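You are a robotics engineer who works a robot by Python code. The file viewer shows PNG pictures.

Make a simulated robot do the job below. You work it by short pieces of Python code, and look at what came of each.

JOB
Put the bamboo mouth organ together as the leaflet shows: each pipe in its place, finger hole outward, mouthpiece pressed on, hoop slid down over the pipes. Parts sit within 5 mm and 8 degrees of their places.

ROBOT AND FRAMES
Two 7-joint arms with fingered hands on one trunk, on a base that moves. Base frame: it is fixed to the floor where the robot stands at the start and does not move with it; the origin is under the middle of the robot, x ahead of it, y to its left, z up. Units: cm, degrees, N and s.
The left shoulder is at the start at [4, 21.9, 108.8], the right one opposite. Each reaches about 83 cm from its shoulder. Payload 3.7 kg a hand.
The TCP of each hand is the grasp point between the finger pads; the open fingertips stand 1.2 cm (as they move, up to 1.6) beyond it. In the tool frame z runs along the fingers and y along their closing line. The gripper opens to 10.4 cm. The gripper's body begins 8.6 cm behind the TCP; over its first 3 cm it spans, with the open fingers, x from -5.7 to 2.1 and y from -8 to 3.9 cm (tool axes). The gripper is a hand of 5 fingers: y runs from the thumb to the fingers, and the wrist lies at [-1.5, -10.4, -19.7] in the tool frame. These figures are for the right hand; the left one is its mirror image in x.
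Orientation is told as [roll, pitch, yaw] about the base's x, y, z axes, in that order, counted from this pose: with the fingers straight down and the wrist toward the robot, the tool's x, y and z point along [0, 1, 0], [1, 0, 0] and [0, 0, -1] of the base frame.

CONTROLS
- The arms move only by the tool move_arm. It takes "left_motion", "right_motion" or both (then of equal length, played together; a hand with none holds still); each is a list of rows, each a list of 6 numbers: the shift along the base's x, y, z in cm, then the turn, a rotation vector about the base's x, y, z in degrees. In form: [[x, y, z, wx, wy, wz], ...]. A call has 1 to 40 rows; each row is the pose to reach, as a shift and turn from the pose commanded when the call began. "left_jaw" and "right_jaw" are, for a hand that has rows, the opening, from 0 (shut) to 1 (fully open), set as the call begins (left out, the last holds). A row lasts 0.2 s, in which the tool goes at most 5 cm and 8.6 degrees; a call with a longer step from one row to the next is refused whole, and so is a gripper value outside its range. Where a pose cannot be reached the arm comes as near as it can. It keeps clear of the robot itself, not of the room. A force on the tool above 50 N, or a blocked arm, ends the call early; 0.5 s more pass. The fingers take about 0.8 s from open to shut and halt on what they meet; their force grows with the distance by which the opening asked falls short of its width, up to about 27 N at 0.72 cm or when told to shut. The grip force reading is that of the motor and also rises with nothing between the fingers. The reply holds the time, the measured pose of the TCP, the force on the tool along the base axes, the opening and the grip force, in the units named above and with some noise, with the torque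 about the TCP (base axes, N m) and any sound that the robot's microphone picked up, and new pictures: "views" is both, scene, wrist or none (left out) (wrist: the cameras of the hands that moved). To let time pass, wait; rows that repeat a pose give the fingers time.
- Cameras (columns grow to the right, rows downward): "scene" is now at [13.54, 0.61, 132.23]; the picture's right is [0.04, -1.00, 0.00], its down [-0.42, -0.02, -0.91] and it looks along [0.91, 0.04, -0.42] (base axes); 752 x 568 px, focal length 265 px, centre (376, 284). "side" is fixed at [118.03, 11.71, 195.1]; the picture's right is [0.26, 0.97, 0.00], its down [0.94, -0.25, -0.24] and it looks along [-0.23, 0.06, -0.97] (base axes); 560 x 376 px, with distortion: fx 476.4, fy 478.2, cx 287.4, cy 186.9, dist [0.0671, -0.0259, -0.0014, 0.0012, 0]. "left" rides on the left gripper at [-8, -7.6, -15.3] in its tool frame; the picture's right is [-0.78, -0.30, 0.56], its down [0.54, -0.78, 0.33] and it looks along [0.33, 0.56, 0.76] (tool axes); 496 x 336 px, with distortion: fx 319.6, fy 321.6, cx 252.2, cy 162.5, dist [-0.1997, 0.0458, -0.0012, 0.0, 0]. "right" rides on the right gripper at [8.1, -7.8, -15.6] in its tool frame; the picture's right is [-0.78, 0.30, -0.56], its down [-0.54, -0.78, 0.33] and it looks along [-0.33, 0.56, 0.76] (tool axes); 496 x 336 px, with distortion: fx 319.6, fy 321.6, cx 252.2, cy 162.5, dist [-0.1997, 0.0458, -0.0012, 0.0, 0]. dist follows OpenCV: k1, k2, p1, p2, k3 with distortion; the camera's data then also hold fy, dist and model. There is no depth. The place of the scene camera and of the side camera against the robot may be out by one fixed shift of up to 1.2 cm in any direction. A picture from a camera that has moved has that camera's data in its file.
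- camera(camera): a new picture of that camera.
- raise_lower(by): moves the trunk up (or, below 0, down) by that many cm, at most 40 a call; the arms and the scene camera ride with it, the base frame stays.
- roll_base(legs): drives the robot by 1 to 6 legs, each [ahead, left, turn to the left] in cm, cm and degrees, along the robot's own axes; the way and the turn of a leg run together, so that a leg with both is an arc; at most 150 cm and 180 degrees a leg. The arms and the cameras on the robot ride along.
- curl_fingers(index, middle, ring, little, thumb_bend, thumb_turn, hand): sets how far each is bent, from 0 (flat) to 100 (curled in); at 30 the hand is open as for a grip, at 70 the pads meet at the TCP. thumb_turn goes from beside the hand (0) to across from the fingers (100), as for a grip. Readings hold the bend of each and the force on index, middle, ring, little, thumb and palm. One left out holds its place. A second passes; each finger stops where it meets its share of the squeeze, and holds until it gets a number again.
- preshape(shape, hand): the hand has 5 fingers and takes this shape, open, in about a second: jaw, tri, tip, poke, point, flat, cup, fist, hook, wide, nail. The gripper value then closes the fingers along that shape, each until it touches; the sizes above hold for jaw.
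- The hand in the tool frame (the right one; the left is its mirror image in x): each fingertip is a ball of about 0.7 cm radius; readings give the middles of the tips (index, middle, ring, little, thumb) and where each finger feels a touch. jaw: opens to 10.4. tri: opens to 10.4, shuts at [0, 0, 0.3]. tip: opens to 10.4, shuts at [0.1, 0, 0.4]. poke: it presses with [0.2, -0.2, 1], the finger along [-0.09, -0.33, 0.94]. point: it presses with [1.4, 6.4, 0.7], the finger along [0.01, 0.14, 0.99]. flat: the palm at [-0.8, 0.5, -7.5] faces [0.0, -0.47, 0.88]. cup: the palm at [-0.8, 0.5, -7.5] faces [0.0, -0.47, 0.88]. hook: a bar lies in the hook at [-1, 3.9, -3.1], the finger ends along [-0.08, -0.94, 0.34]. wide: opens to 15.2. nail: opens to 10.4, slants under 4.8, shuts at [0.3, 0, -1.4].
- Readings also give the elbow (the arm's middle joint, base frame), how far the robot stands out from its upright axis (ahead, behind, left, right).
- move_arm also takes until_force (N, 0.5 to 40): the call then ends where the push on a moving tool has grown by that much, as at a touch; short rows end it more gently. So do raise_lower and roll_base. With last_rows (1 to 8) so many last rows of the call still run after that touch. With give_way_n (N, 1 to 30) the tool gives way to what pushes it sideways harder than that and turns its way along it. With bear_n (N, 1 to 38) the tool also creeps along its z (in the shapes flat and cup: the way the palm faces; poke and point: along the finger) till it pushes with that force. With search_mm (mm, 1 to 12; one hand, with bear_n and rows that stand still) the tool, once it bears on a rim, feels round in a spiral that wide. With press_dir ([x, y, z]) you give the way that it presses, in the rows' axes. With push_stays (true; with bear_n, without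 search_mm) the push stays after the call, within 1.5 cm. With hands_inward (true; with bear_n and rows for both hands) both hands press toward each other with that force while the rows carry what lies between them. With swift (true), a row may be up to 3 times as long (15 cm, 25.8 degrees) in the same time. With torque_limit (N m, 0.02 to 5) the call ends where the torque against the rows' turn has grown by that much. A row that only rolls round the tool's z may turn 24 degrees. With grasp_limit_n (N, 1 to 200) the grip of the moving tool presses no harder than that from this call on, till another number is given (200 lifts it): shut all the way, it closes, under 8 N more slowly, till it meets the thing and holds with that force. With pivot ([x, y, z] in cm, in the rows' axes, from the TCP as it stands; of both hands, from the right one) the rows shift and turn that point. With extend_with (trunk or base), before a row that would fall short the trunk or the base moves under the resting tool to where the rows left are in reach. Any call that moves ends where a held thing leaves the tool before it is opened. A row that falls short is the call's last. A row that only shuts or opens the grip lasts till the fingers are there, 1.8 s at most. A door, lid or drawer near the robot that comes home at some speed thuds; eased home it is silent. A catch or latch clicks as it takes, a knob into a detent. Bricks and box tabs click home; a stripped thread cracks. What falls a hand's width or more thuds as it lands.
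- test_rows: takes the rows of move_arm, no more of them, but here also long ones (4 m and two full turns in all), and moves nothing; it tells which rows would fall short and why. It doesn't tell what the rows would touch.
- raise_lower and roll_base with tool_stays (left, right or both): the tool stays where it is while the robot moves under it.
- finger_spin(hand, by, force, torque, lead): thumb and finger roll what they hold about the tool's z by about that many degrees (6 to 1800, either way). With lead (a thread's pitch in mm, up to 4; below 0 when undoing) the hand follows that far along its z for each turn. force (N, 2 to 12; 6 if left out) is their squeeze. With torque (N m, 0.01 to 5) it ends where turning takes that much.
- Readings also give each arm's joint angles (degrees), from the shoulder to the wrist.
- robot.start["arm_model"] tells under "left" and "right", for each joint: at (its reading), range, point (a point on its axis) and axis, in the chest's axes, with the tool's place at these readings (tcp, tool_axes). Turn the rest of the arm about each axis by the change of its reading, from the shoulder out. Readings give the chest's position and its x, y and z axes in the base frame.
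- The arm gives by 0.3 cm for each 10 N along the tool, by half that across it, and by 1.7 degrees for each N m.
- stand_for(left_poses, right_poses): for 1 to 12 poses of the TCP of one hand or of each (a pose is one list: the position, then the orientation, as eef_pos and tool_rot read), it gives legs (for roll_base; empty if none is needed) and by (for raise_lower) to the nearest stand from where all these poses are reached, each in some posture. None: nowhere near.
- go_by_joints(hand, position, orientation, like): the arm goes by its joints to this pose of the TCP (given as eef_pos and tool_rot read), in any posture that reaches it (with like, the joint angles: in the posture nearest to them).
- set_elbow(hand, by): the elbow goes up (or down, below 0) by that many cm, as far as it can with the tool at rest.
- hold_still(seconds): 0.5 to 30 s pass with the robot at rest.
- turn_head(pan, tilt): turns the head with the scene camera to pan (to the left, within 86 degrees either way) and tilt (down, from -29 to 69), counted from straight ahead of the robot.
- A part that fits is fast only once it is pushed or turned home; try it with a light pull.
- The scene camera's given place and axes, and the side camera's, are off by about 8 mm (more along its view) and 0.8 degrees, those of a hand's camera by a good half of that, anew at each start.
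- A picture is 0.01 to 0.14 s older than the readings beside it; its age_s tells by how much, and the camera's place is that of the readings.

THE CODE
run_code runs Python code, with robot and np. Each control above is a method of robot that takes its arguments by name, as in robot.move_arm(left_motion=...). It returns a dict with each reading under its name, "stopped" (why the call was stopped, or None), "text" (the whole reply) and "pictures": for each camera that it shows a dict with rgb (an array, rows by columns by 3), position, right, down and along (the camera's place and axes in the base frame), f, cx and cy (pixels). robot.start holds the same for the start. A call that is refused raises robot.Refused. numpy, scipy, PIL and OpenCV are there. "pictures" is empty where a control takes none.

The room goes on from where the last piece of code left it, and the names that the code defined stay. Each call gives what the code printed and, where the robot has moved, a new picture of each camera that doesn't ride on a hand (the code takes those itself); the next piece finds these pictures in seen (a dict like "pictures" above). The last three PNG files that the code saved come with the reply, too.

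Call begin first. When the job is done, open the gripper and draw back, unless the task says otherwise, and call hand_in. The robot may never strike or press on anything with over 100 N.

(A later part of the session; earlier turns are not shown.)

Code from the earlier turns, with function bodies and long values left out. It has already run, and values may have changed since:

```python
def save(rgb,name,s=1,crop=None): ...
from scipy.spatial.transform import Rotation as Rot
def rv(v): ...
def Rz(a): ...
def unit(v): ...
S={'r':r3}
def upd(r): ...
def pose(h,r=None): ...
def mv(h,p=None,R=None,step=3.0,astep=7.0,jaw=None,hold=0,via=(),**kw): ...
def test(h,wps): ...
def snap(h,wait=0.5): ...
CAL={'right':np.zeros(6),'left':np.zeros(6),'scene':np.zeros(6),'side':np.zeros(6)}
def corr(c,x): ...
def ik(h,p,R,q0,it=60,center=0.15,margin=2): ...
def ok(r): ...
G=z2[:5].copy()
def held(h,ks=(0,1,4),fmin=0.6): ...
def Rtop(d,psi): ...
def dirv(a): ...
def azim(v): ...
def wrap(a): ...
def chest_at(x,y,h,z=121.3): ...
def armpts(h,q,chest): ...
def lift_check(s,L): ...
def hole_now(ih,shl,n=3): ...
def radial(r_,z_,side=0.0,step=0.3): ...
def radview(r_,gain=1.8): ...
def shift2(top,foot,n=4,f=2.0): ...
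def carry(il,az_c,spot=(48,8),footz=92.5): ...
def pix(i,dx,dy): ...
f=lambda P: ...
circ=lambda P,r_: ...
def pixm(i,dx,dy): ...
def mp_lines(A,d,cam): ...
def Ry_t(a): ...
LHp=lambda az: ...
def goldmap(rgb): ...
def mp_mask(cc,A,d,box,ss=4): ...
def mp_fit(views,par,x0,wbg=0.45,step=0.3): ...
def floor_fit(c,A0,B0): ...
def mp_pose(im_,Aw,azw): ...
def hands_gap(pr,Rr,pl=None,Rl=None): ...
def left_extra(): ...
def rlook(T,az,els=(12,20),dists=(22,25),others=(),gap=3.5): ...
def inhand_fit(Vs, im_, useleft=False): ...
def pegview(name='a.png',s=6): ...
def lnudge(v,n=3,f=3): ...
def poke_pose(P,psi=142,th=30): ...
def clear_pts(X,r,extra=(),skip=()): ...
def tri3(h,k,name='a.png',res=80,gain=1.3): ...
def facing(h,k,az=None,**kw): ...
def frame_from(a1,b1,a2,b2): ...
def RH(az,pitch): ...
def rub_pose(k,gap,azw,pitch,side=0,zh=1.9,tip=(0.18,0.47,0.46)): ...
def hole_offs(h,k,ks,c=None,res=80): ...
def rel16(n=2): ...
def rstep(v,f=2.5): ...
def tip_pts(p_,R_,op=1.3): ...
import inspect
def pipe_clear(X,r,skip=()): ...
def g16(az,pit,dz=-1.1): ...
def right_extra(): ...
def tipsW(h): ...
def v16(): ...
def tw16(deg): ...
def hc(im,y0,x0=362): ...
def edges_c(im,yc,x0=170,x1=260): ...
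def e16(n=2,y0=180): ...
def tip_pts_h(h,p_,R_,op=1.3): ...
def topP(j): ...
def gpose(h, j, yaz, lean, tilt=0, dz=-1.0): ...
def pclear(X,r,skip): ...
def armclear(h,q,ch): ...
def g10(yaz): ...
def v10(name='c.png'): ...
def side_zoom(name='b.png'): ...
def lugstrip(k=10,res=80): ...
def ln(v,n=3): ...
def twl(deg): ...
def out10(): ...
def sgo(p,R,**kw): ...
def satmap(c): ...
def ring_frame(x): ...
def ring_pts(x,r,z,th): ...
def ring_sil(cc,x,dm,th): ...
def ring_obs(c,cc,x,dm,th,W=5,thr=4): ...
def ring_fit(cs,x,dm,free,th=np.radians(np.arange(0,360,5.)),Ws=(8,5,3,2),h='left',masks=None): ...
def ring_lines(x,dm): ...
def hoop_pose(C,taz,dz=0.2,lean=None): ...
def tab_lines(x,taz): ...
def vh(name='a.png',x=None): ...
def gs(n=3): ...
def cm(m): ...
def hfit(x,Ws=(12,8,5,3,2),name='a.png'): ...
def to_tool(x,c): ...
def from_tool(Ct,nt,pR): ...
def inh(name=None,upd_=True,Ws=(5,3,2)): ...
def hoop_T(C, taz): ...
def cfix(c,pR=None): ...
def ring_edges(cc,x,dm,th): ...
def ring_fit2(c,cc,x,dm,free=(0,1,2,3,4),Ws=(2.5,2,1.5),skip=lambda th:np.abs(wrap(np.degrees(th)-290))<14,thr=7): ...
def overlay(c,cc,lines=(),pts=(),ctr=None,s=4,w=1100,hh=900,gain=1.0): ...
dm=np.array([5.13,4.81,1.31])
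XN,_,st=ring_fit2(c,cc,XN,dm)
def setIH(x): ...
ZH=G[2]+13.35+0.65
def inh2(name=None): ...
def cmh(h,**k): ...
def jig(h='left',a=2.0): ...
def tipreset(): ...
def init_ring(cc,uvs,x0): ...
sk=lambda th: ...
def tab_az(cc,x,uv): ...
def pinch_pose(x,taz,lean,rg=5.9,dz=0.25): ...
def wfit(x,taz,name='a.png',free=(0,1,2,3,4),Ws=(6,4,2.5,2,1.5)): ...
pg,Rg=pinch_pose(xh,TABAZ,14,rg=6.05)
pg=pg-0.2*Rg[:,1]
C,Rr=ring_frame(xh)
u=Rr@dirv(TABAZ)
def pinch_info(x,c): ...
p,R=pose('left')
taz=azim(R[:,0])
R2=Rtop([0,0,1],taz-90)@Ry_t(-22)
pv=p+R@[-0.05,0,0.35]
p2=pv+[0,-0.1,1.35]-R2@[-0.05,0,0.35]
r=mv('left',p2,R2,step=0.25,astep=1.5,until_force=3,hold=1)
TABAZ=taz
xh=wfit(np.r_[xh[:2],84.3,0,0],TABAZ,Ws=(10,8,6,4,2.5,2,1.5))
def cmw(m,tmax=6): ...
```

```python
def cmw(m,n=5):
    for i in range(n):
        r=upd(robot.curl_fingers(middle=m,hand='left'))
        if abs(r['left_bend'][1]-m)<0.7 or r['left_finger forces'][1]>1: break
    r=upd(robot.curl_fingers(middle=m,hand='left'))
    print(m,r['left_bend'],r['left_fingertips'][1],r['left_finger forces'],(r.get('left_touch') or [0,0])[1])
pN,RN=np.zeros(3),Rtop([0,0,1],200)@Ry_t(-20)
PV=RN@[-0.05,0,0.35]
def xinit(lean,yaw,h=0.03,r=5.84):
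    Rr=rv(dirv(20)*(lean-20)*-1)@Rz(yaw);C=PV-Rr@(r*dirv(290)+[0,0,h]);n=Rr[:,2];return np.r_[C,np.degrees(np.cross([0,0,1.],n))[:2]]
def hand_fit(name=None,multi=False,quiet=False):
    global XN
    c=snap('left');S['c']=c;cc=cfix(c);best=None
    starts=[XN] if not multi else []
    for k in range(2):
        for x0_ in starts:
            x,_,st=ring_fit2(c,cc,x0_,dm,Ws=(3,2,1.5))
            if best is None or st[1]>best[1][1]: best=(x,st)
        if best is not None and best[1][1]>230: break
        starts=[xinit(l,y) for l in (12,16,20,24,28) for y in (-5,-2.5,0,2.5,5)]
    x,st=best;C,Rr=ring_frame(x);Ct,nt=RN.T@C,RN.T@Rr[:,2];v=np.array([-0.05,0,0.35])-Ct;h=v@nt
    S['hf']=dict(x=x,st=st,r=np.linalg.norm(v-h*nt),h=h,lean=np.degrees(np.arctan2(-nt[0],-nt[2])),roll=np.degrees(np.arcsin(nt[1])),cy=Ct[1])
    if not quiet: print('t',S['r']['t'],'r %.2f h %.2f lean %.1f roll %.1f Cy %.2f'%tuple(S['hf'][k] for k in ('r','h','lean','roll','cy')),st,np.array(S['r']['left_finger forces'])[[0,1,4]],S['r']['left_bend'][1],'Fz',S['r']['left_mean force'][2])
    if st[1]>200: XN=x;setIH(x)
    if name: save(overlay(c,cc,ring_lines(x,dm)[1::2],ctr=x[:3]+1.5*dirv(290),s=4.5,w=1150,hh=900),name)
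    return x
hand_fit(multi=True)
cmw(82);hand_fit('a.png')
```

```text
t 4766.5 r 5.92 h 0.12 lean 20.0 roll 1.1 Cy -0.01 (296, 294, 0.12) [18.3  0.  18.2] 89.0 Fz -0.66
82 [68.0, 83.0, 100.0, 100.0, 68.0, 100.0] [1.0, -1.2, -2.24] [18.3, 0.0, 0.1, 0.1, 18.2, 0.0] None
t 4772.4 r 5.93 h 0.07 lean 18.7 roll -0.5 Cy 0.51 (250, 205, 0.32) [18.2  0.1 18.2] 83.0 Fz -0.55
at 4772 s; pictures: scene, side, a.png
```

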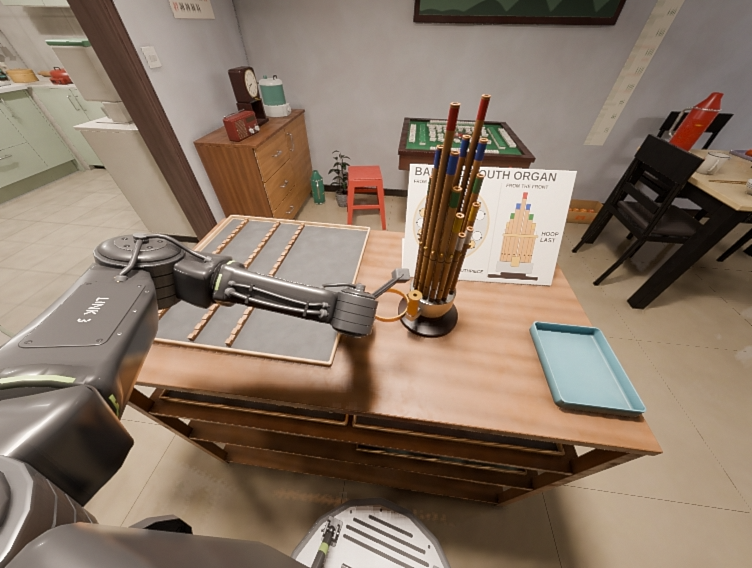

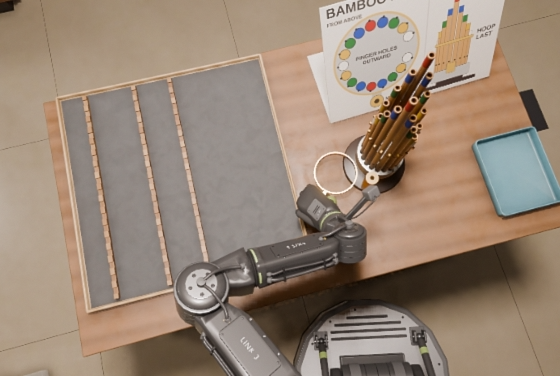

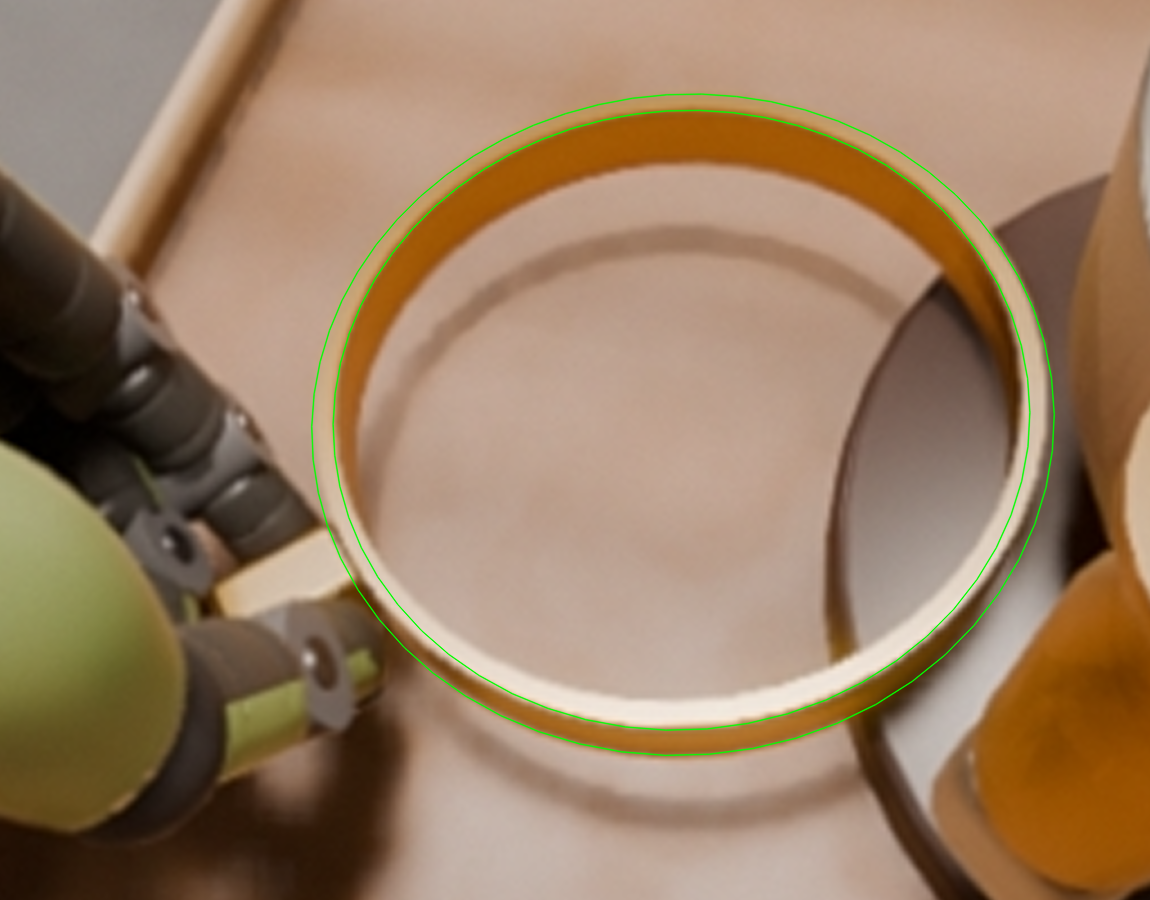

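```python
gs(4);print(S['r']['left_fingertips'],S['r']['left_bend'],S['r']['left_touch'])
def xinit(lean,yaw,h=0.05,r=5.9):
    Rr=rv(dirv(20)*(lean-20)*-1)@Rz(yaw);C=PV-Rr@(r*dirv(290)+[0,0,h]);n=Rr[:,2];return np.r_[C,np.degrees(np.cross([0,0,1.],n))[:2]]
src=inspect.getsource(hand_fit).replace("for l in (12,16,20,24,28) for y in (-5,-2.5,0,2.5,5)","for l in (12,16,20,24,28) for y in (-10,-7.5,-5,-2.5,0,2.5,5,7.5,10)").replace('>230','>260')
exec(src)
hand_fit('a.png',multi=True)
upd(robot.hold_still(seconds=5));hand_fit()
```

```text
z 84.94 touch [[-0.2, 0.56, 0.39], [-0.18, -0.6, 0.3]] tips [[-0.15, 1.03, 0.34], [-0.27, -1.12, 0.33]] F [-0.01  0.02 -0.67] ff [18.2  0.   0.   0.  18.2  0. ]
[[-0.15, 1.03, 0.34], [1.0, -1.2, -2.24], [2.51, -0.45, -6.51], [3.68, -0.53, -7.02], [-0.27, -1.12, 0.33]] [68.0, 83.0, 100.0, 100.0, 68.0, 100.0] [[-0.2, 0.55, 0.36], None, None, None, [-0.13, -0.58, 0.28]]
t 4775.0 r 6.06 h 0.11 lean 19.3 roll 2.4 Cy 0.80 (300, 299, 0.12) [18.3  0.  18.2] 83.0 Fz -0.65
t 4780.5 r 6.06 h 0.10 lean 19.4 roll 2.4 Cy 0.80 (296, 296, 0.12) [18.2  0.  18.2] 83.0 Fz -0.46
at 4780 s; pictures: scene, side, a.png
```

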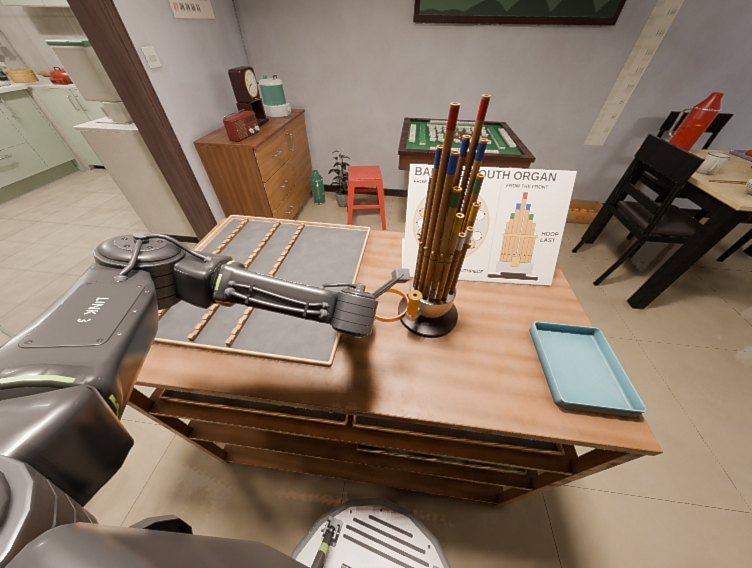

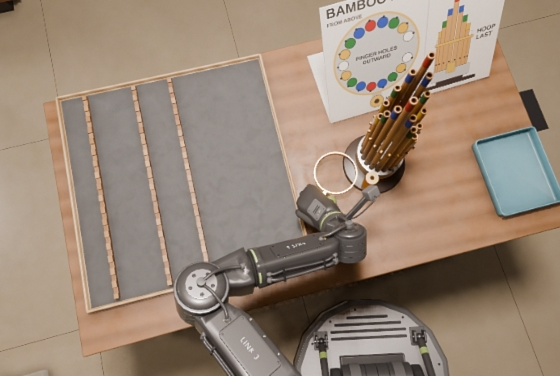

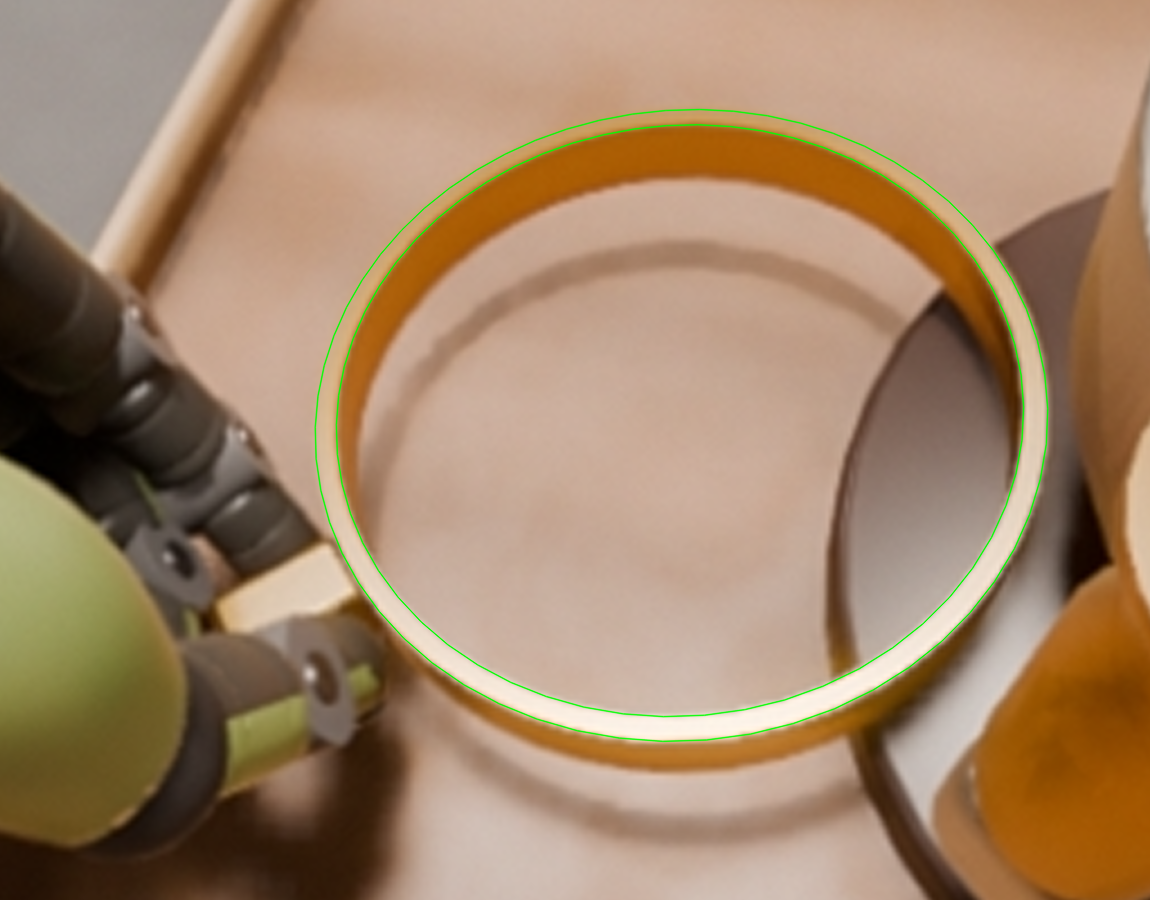

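```python
for m in (81,80,79.3,78.6,78):
    cmw(m,2);hand_fit();print('   thumb',S['r']['left_fingertips'][4],'index',S['r']['left_fingertips'][0])
    if S['r']['left_finger forces'][1]>0.5: break
hand_fit('a.png')
```

```text
81 [68.0, 82.0, 100.0, 100.0, 68.0, 100.0] [0.99, -1.07, -2.0] [18.1, 0.0, 0.1, 0.0, 18.1, 0.0] None
t 4783.6 r 6.07 h 0.11 lean 19.3 roll 2.5 Cy 0.85 (303, 299, 0.13) [18.1  0.  18.1] 82.0 Fz -0.3
   thumb [-0.27, -1.12, 0.33] index [-0.15, 1.03, 0.34]
80 [68.0, 80.0, 100.0, 100.0, 68.0, 100.0] [0.98, -1.0, -1.62] [18.3, 0.1, 0.0, 0.1, 18.5, 0.0] None
t 4785.9 r 6.05 h 0.11 lean 19.6 roll 2.5 Cy 0.79 (299, 296, 0.13) [18.5  0.  18.4] 80.0 Fz -0.88
   thumb [-0.24, -0.93, 0.37] index [-0.15, 1.03, 0.34]
79.3 [68.0, 79.0, 100.0, 100.0, 68.0, 100.0] [0.9, -0.95, -1.35] [18.6, 0.0, 0.0, 0.0, 18.8, 0.0] None
t 4788.2 r 6.05 h 0.11 lean 19.7 roll 2.6 Cy 0.80 (307, 307, 0.11) [18.5  0.  18.9] 79.0 Fz -0.42
   thumb [-0.24, -0.93, 0.37] index [-0.15, 1.03, 0.34]
78.6 [60.0, 78.0, 100.0, 100.0, 70.0, 100.0] [1.03, -0.66, -1.21] [12.4, 0.1, 0.0, 0.0, 12.7, 0.1] None
t 4791.1 r 5.68 h -0.56 lean 20.5 roll 10.7 Cy 0.45 (153, 103, 0.34) [12.2  0.1 12.7] 78.0 Fz -0.54
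   thumb [-0.42, -0.43, 0.08] index [-0.17, 1.65, 0.61]
78 [60.0, 78.0, 100.0, 100.0, 70.0, 100.0] [1.03, -0.66, -1.21] [12.2, 0.0, 0.1, 0.0, 12.7, 0.0] None
t 4793.3 r 5.66 h -0.62 lean 20.6 roll 11.0 Cy 0.41 (147, 101, 0.35) [12.3  0.1 12.6] 78.0 Fz -0.6
   thumb [-0.42, -0.43, 0.08] index [-0.17, 1.65, 0.61]
t 4793.8 r 5.68 h -0.58 lean 20.6 roll 10.6 Cy 0.44 (138, 100, 0.3) [12.2  0.1 12.6] 78.0 Fz -0.78
at 4794 s; pictures: scene, side, a.png
```

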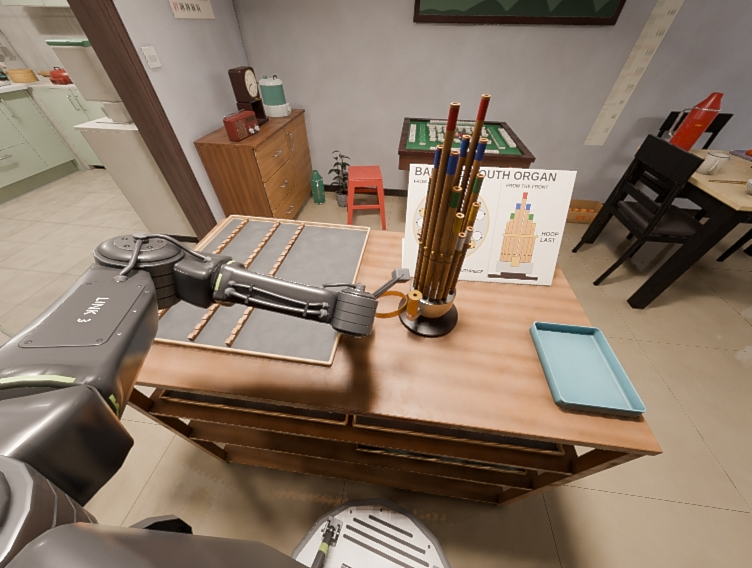

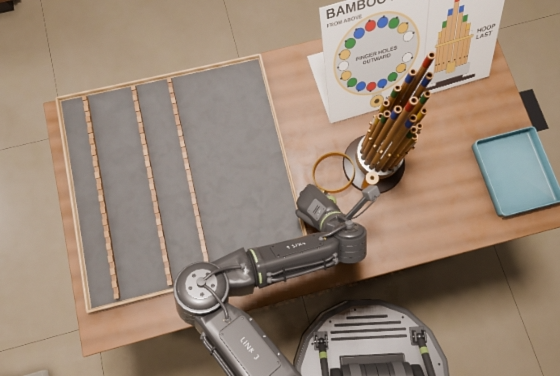

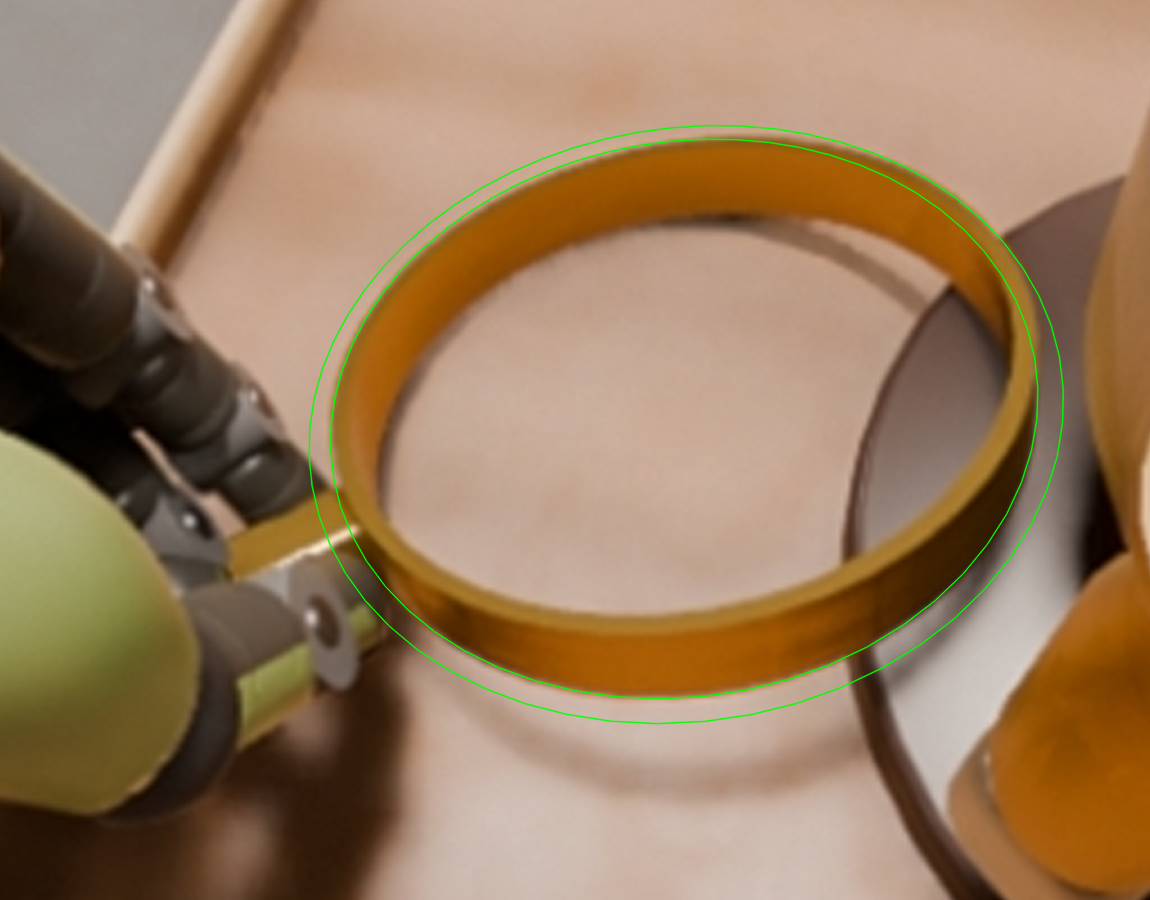

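```python
r=upd(robot.move_arm(left_motion=[[0,0,-0.2*(i+1),0,0,0] for i in range(6)],until_force=1.5));print(r['stopped'],r['left_eef_pos'],r['left_finger forces'])
r=upd(robot.curl_fingers(middle=92,hand='left'));print(r['left_bend'],r['left_finger forces'])
r=upd(robot.move_arm(left_motion=[[0,0,0,0,0,0]]*6,left_jaw=0.26));print(r['left_shape'],r['left_bend'],r['left_fingertips'],r['left_finger forces'])
c=snap('left');save(c['rgb'],'a.png',2.2)
```

```text
None [96.51, 26.43, 83.76] [11.9, 0.0, 0.1, 0.0, 12.9, 0.1]
[61.0, 83.0, 100.0, 100.0, 70.0, 100.0] [11.8, 0.0, 0.1, 0.0, 12.2, 0.0]
tip [59.0, 93.0, 95.0, 97.0, 60.0, 100.0] [[-0.07, 2.11, 0.41], [0.82, -0.37, -4.66], [2.49, -0.75, -5.54], [3.67, -0.81, -6.12], [-0.14, -2.18, 0.29]] [0.1, 0.1, 0.0, 0.1, 0.1, 0.0]
at 4799 s; pictures: scene, side, a.png
```

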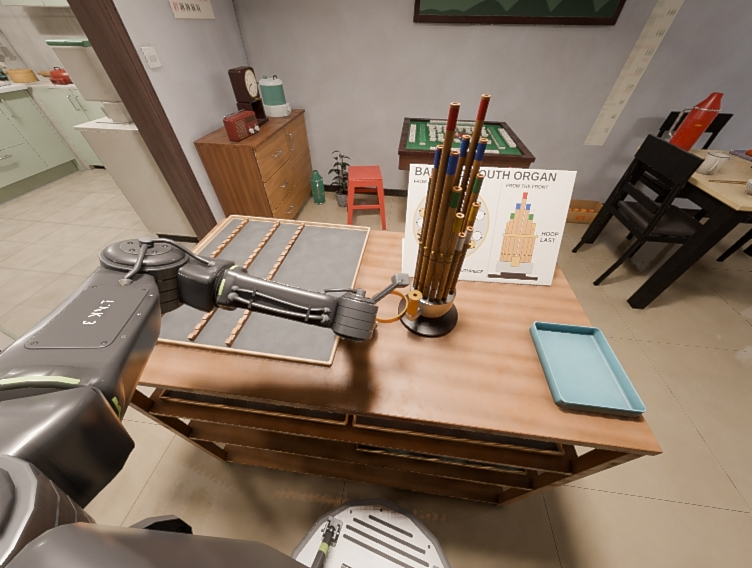

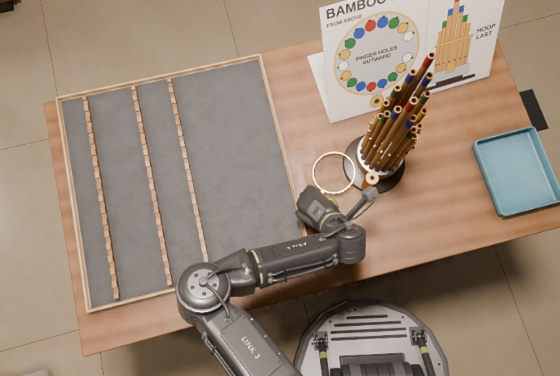

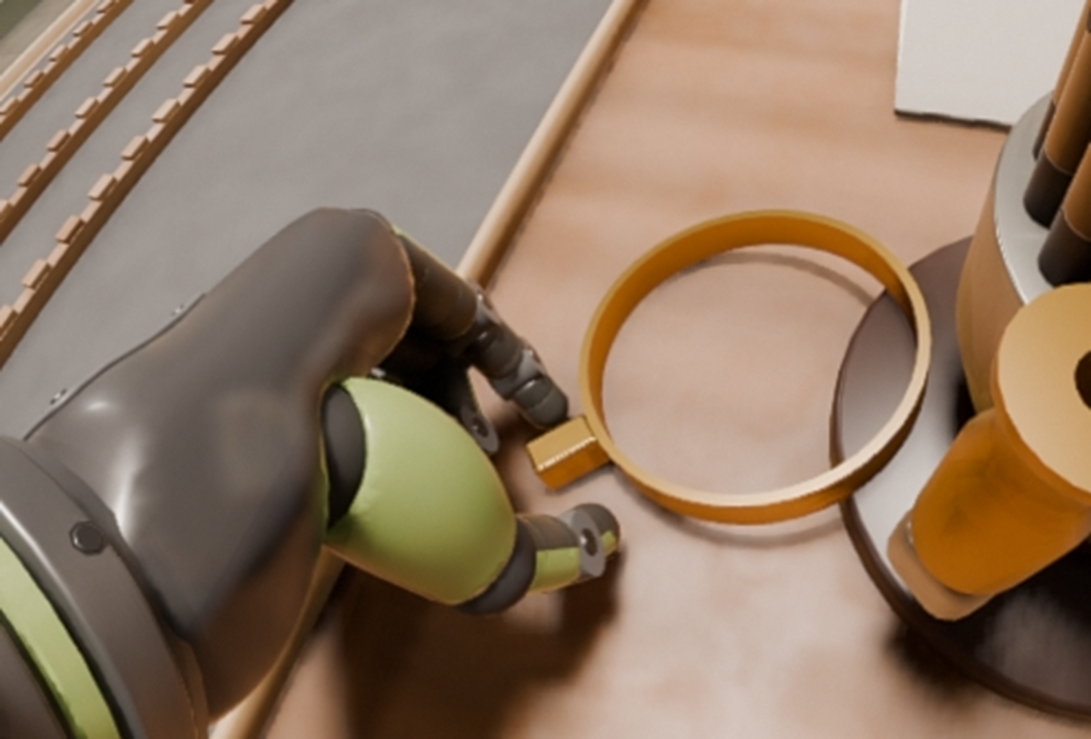

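```python
r=upd(robot.preshape(shape='poke',hand='right'));print(r['right_fingertips'],r['right_bend'])
FT=unit([-0.09,-0.33,0.94]);TIPR=np.array(r['right_fingertips'][0])
def poke_R(az,pit,roll=0):
    f=-dirv(az)*np.cos(np.radians(pit))-np.array([0,0,np.sin(np.radians(pit))]);u=unit(np.array([0,0,1.])-f[2]*f);x=unit(np.array([1.,0,0])-FT[0]*FT)
    return rv(f*roll)@np.stack([f,u,np.cross(f,u)],1)@np.stack([FT,x,np.cross(FT,x)],1).T
def sup_pose(C,az,pit,roll=0,rt=4.85,rf=0.65):
    # finger axis passes rf below the hoop's outer lower edge; tip centre at radius rt
    a=np.radians(pit);E=np.array(C,float)+5.13*dirv(az)-[0,0,0.655];A=E-rf*(np.cos(a)*np.array([0,0,1.])-np.sin(a)*dirv(az))
    s_=(5.13+rf*np.sin(a)-rt)/np.cos(a);R_=poke_R(az,pit,roll);return A+s_*(R_@FT)-R_@TIPR,R_
def poke_pts(p_,R_):
    P=[(TIPR,0.7),(TIPR-1.5*FT,0.8),(TIPR-3*FT+[0,0.3,0],0.95),([1.0,2.6,-5.5],1.3),([-1.0,1.8,-3.6],1.1),([-2.7,1.6,-4.3],1.1),([-4.4,1.2,-5.2],1.3),([-4.6,1,-8],1.3),([0,-2.8,-3.5],1.2),([0.3,-3.5,-6],2.0),([0.3,0,-8.5],2.2),([-3.7,0,-8.5],2.2),([-1.5,-3.5,-11],4.0),([-1.5,-7,-15],4.0),([-1.5,-10.4,-19.7],5.5),([8.1,-7.8,-15.6],2.6)]
    return p_+np.array([a for a,r in P],float)@R_.T,np.array([r for a,r in P])
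def hinge_pose(C,taz,lean,rg=6.1,dz=0.1):
    R_=Rtop([0,0,1],taz-90)@Ry_t(-lean);return np.array(C,float)+rg*dirv(taz)+[0,0,dz]-R_@[-0.05,0,0.35],R_
CT=np.array([G[0],G[1],130.0]);CB=np.array([G[0],G[1],ZH])
for lean in (22,30,38):
    p_,R_=hinge_pose(CB,232.6,lean);X,r=tip_pts_h('left',p_,R_,0.45);r=r.copy();r[:2]=-5
    o=[]
    for st in ((148,35,170),(148,30,162),(148,38,160),(148,42,175)):
        ch_=chest_at(*st,123);pt,Rt=hinge_pose(CT,232.6,lean);q,e,mg=ik('left',ch_[1].T@(pt-ch_[0]),ch_[1].T@Rt,[100,45,-80,70,110,-85,10],it=70);o.append((round(float(e),1),round(mg)))
    print('lean',lean,[pclear(X+[0,0,d],r,1) for d in (0,4,8)],o)
for pit in (25,35,45):
  for roll in (-30,0,30):
    p_,R_=sup_pose(CB,52.6,pit,roll);X,r=poke_pts(p_,R_);low=(X[1:,2]-r[1:]).min()-(X[0,2]-0.7);o=[]
    for st in ((148,35,170),(148,30,162),(148,38,160),(148,42,175)):
        ch_=chest_at(*st,123);pt,Rt=sup_pose(CT,52.6,pit,roll);q,e,mg=ik('right',ch_[1].T@(pt-ch_[0]),ch_[1].T@Rt,[70,25,-30,95,70,-80,20],it=70);o.append((round(float(e),1),round(mg),armpts('right',q,ch_)[0][2].round().tolist()))
    print(pit,roll,pclear(X,r,5),'low %.1f'%low,o)
```

```text
[[0.18, 0.52, 0.42], [-0.91, -0.3, -4.51], [-2.45, -0.65, -5.02], [-3.74, -0.93, -5.55], [1.14, 0.11, -3.8]] [69.0, 92.0, 92.0, 92.0, 100.0, 94.0]
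lean 22 [(1.01, 8, 2), (1.01, 8, 2), (1.55, 7, 2)] [(0.0, 32), (0.0, 33), (0.0, 31), (0.0, 28)]
lean 30 [(1.26, 8, 2), (1.26, 8, 2), (1.82, 7, 2)] [(0.0, 31), (0.0, 34), (0.0, 31), (0.0, 27)]
lean 38 [(1.5, 8, 2), (1.5, 8, 2), (2.07, 7, 2)] [(0.0, 31), (0.0, 35), (0.0, 31), (0.0, 25)]
25 -30 (0.41, 1, 0) low -8.5 [(0.0, 21, [126.0, 66.0, 102.0]), (0.0, 27, [130.0, 64.0, 102.0]), (0.0, 26, [128.0, 69.0, 105.0]), (0.0, 21, [123.0, 69.0, 102.0])]
25 0 (0.41, 1, 0) low -3.0 [(0.0, 16, [121.0, 62.0, 107.0]), (0.0, 24, [125.0, 63.0, 109.0]), (0.0, 19, [123.0, 66.0, 112.0]), (0.0, 13, [119.0, 62.0, 107.0])]
25 30 (0.41, 1, 0) low -1.9 [(0.0, 7, [119.0, 70.0, 128.0]), (0.0, 11, [123.0, 67.0, 125.0]), (0.0, 10, [122.0, 69.0, 127.0]), (0.0, 3, [116.0, 71.0, 130.0])]
35 -30 (0.41, 1, 0) low -5.2 [(0.0, 21, [124.0, 68.0, 105.0]), (0.0, 27, [129.0, 67.0, 106.0]), (0.0, 29, [126.0, 71.0, 109.0]), (0.0, 21, [120.0, 70.0, 106.0])]
35 0 (0.41, 1, 0) low -1.8 [(0.0, 9, [119.0, 65.0, 113.0]), (0.0, 19, [124.0, 66.0, 115.0]), (0.0, 16, [122.0, 69.0, 117.0]), (0.0, 5, [117.0, 63.0, 111.0])]
35 30 (0.41, 1, 0) low -0.8 [(0.0, 11, [122.0, 69.0, 136.0]), (0.0, 17, [125.0, 67.0, 133.0]), (0.0, 16, [124.0, 68.0, 135.0]), (0.0, 4, [119.0, 70.0, 138.0])]
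45 -30 (0.41, 1, 0) low -2.0 [(0.0, 23, [122.0, 71.0, 110.0]), (0.0, 28, [127.0, 69.0, 110.0]), (0.0, 31, [125.0, 73.0, 113.0]), (0.0, 23, [118.0, 72.0, 111.0])]
45 0 (0.41, 1, 0) low -0.6 [(0.0, 9, [119.0, 70.0, 123.0]), (0.0, 18, [124.0, 68.0, 122.0]), (0.0, 16, [122.0, 71.0, 125.0]), (0.0, 2, [118.0, 58.0, 111.0])]
45 30 (0.41, 1, 0) low 0.3 [(0.0, 16, [123.0, 67.0, 141.0]), (0.0, 20, [126.0, 65.0, 138.0]), (0.0, 19, [125.0, 65.0, 140.0]), (0.0, 11, [121.0, 68.0, 142.0])]
at 4800 s; pictures: scene, side
```

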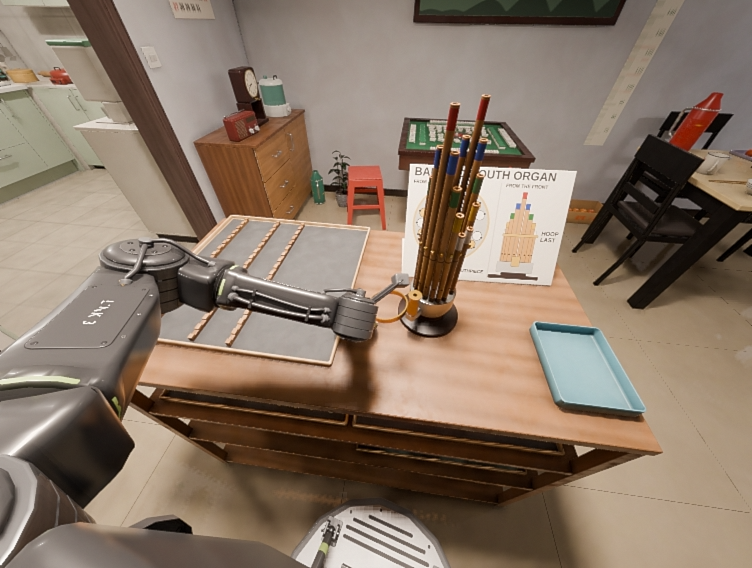

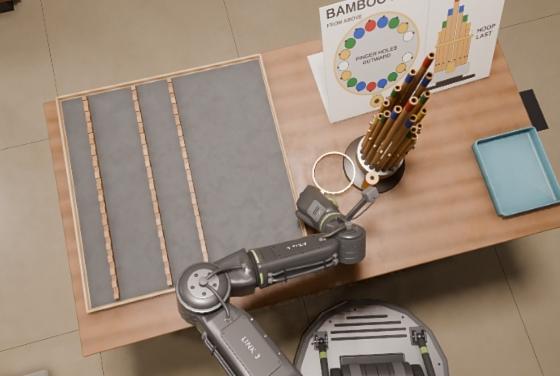

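```python
def world_fit(x0_,taz,name='a.png',spread=0.6):
    c=snap('left');S['c']=c;cc=corr(c,CAL['left']);best=None;sk=lambda th:np.abs(wrap(np.degrees(th)-taz))<14
    for d in [(0,0)]+[(a,b) for a in (-1,0,1) for b in (-1,0,1) if (a,b)!=(0,0)]:
        x,_,st=ring_fit2(c,cc,np.array(x0_,float)+[d[0]*spread*0.5,d[1]*spread*0.5,0,0,0],dm,Ws=(4,3,2,1.5),skip=sk)
        if best is None or st[1]>best[1][1]: best=(x,st)
        if st[1]>270: break
    x,st=best;print('world',x.round(2),st)
    if name: save(overlay(c,cc,ring_lines(x,dm)[1::2]+tab_lines(x,taz)[1:],tipsW('left')[[0,4]],ctr=x[:3]+1.5*dirv(taz),s=4.5,w=1150,hh=900),name)
    return x
c=snap('left');cc=corr(c,CAL['left'])
x_=init_ring(cc,np.array([(588,370),(625,285),(700,228),(790,213),(880,255),(925,350),(880,435),(760,497),(650,480)])/2.2,[92,30.3,83.8,11,-2])
x_,_,st=ring_fit2(c,cc,x_,dm,Ws=(4,3,2,1.5),skip=lambda th:np.abs(wrap(np.degrees(th)-315))<14);print(x_,st)
TABAZ=tab_az(cc,x_,np.array([533,458])/2.2)[0];print(TABAZ)
xh=world_fit(x_,TABAZ)
pg,Rg=pinch_pose(xh,TABAZ,16,rg=6.1,dz=0.12);print(pg-pose('left')[0],Rot.from_matrix(Rg@pose('left')[1].T).as_rotvec(degrees=True))
```

```text
[91.41 30.29 83.56 10.28 -1.09] (313, 311, 0.12)
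314.54597984887687
world [91.41 30.29 83.56 10.28 -1.07] (312, 311, 0.13)
[-0.75 -0.63 -0.47] [ 5.78 -5.5   4.32]
at 4801 s; pictures: scene, side, a.png
```

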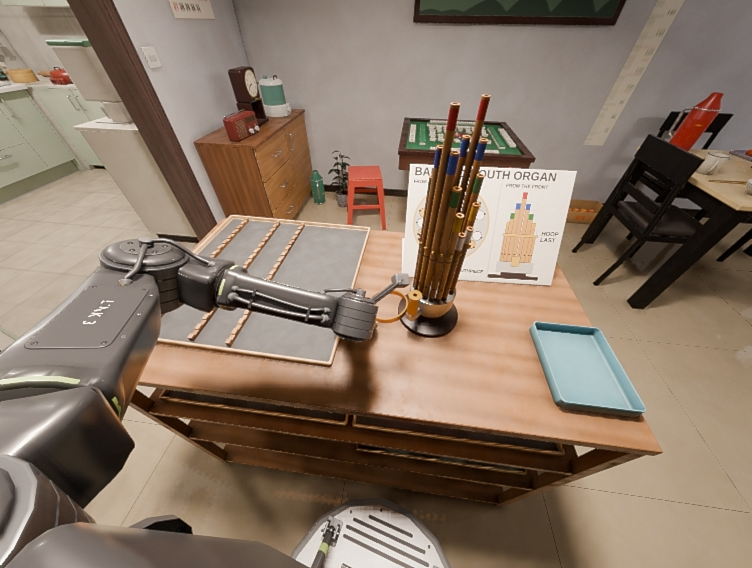

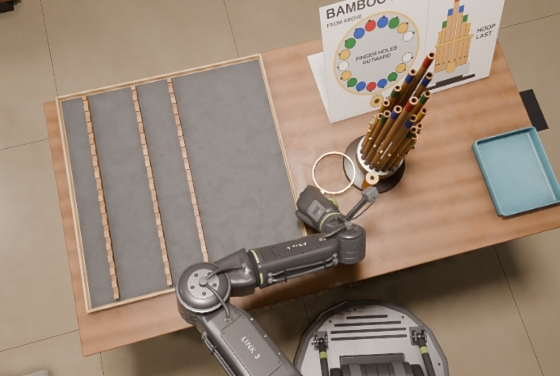

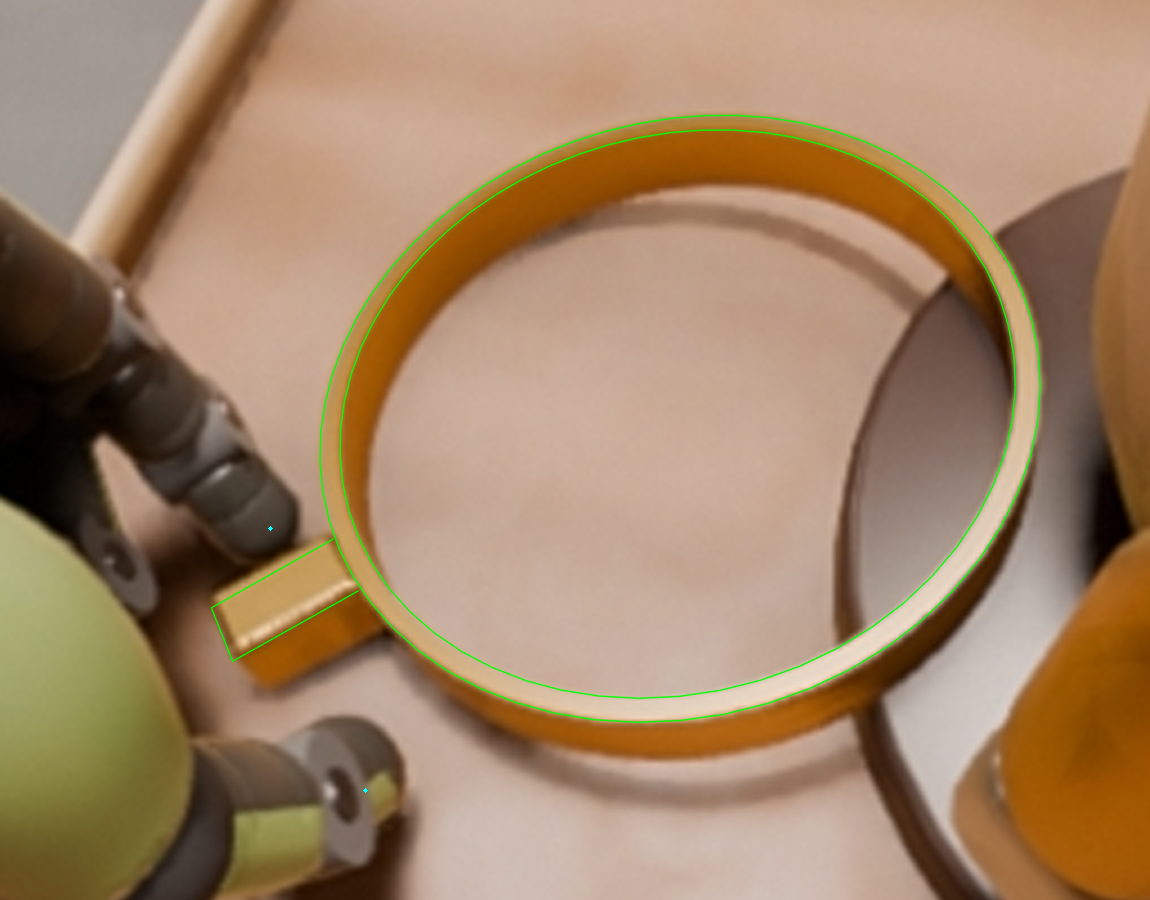

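```python
pg=pg-0.1*Rg[:,1]
assert test('left',[(pg,Rg)])['text'].startswith('every')
r=mv('left',pg+[0,0,0.4],Rg,step=0.3,astep=2,until_force=1.5);print(r['stopped'])
r=mv('left',pg,Rg,step=0.15,until_force=1.5);print(r['stopped'],pose('left')[0]-pg,r['left_finger forces'])
r=upd(robot.move_arm(left_motion=[[0,0,0,0,0,0]]*8,left_jaw=0.0,grasp_limit_n=6));gs(1)
upd(robot.move_arm(left_motion=[[0,0,0,0,0,0]]*4,left_jaw=0.0,grasp_limit_n=16));gs(1)
def xinit(lean,yaw,h=0.05,r=6.1):
    Rr=rv(dirv(20)*(lean-20)*-1)@Rz(yaw);C=PV-Rr@(r*dirv(290)+[0,0,h]);n=Rr[:,2];w=np.cross([0,0,1.],n);w=w/(np.linalg.norm(w)+1e-9)*np.degrees(np.arccos(n[2]));return np.r_[C,w[:2]]
def hand_fit(name=None,lean=None,quiet=False):
    global XN
    c=snap('left');S['c']=c;cc=cfix(c);best=None
    l0=S.get('hf',{}).get('lean',20) if lean is None else lean
    for starts in ([XN] if lean is None else [xinit(l0,0)],[xinit(l0+l,y) for l in (0,-4,4,-8,8) for y in (0,-2.5,2.5,-5,5,-8,8)]):
        for x0_ in starts:
            x,_,st=ring_fit2(c,cc,x0_,dm,Ws=(3.5,2.5,1.5))
            if best is None or st[1]>best[1][1]: best=(x,st)
            if st[1]>265: break
        if best[1][1]>265: break
    x,st=best;C,Rr=ring_frame(x);Ct,nt=RN.T@C,RN.T@Rr[:,2];v=np.array([-0.05,0,0.35])-Ct;h=v@nt
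    S['hf']=dict(x=x,st=st,r=np.linalg.norm(v-h*nt),h=h,lean=np.degrees(np.arctan2(-nt[0],-nt[2])),roll=np.degrees(np.arcsin(nt[1])),cy=Ct[1])
    if st[1]>180: XN=x;setIH(x)
    if not quiet: print('t',S['r']['t'],'r %.2f h %.2f lean %.1f roll %.1f Cy %.2f'%tuple(S['hf'][k] for k in ('r','h','lean','roll','cy')),st,np.array(S['r']['left_finger forces'])[[0,4]],np.array(S['r']['left_fingertips'])[[0,4]].tolist(),'world',from_tool(Ct,nt,c['tcp']).round(2))
    if name: save(overlay(c,cc,ring_lines(x,dm)[1::2],ctr=x[:3]+1.5*dirv(290),s=4.5,w=1150,hh=900),name)
    return x
hand_fit(lean=16)
def pin_go(P,taz,lean,step=0.5,astep=2,uf=4):
    R_=Rtop([0,0,1],taz-90)@Ry_t(-lean);p_=np.array(P,float)-R_@[-0.05,0,0.35]
    t=test('left',[(p_,R_)])['text'];assert t.startswith('every'),t
    r=ok(mv('left',p_,R_,step=step,astep=astep,until_force=uf,hold=1));assert held('left',(0,4),8);return r
p,R=pose('left');P0=p+R@[-0.05,0,0.35];print(P0)
pin_go(np.r_[P0[:2],85.7],TABAZ,18);hand_fit(lean=24)
pin_go(np.r_[P0[:2],85.9]+6.5*dirv(320),TABAZ,16);hand_fit('a.png',lean=32)
```

```text
None
STOPPED stopped in row 2 (left hand): the force on the tool changed by as much as was asked; the commanded pose now lies on the row's line, as far along as the tool got
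stopped in row 2 (left hand): the force on the tool changed by as much as was asked; the commanded pose now lies on the row's line, as far along as the tool got [ 0.07 -0.01  0.26] [0.3, 0.0, 0.1, 0.0, 0.1, 0.0]
z 83.55 touch [[-0.13, 0.52, 0.42], [-0.02, -0.68, 0.32]] tips [[-0.06, 1.02, 0.34], [-0.12, -1.18, 0.25]] F [-0.38  0.23  0.  ] ff [6.2 0.  0.  0.  6.  0. ]
z 83.55 touch [[-0.16, 0.47, 0.42], [-0.04, -0.74, 0.32]] tips [[-0.12, 0.82, 0.42], [-0.12, -1.18, 0.25]] F [-0.25  0.02 -0.17] ff [15.2  0.   0.1  0.1 15.3  0. ]
code529:8: RuntimeWarning: invalid value encountered in arccos
  Rr=rv(dirv(20)*(lean-20)*-1)@Rz(yaw);C=PV-Rr@(r*dirv(290)+[0,0,h]);n=Rr[:,2];w=np.cross([0,0,1.],n);w=w/(np.linalg.norm(w)+1e-9)*np.degrees(np.arccos(n[2]));return np.r_[C,w[:2]]
t 4808.6 r 6.08 h 0.26 lean 16.4 roll 0.3 Cy -0.22 (304, 303, 0.1) [15.2 15.3] [[-0.12, 0.82, 0.42], [-0.12, -1.18, 0.25]] world [91.64 30.48 83.67 10.22 -1.61]
[95.77 26.03 83.25]
t 4810.6 r 6.08 h 0.26 lean 22.9 roll 0.5 Cy -0.19 (315, 312, 0.12) [14.9 15.1] [[-0.12, 0.82, 0.42], [-0.12, -1.18, 0.25]] world [91.67 30.36 84.86 -3.48 -4.24]
t 4814.1 r 6.09 h 0.27 lean 23.5 roll 0.4 Cy -0.19 (312, 308, 0.12) [15. 15.] [[-0.12, 0.82, 0.42], [-0.12, -1.18, 0.25]] world [96.57 26.45 85.09 -4.68 -5.19]
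at 4814 s; pictures: scene, side, a.png
```

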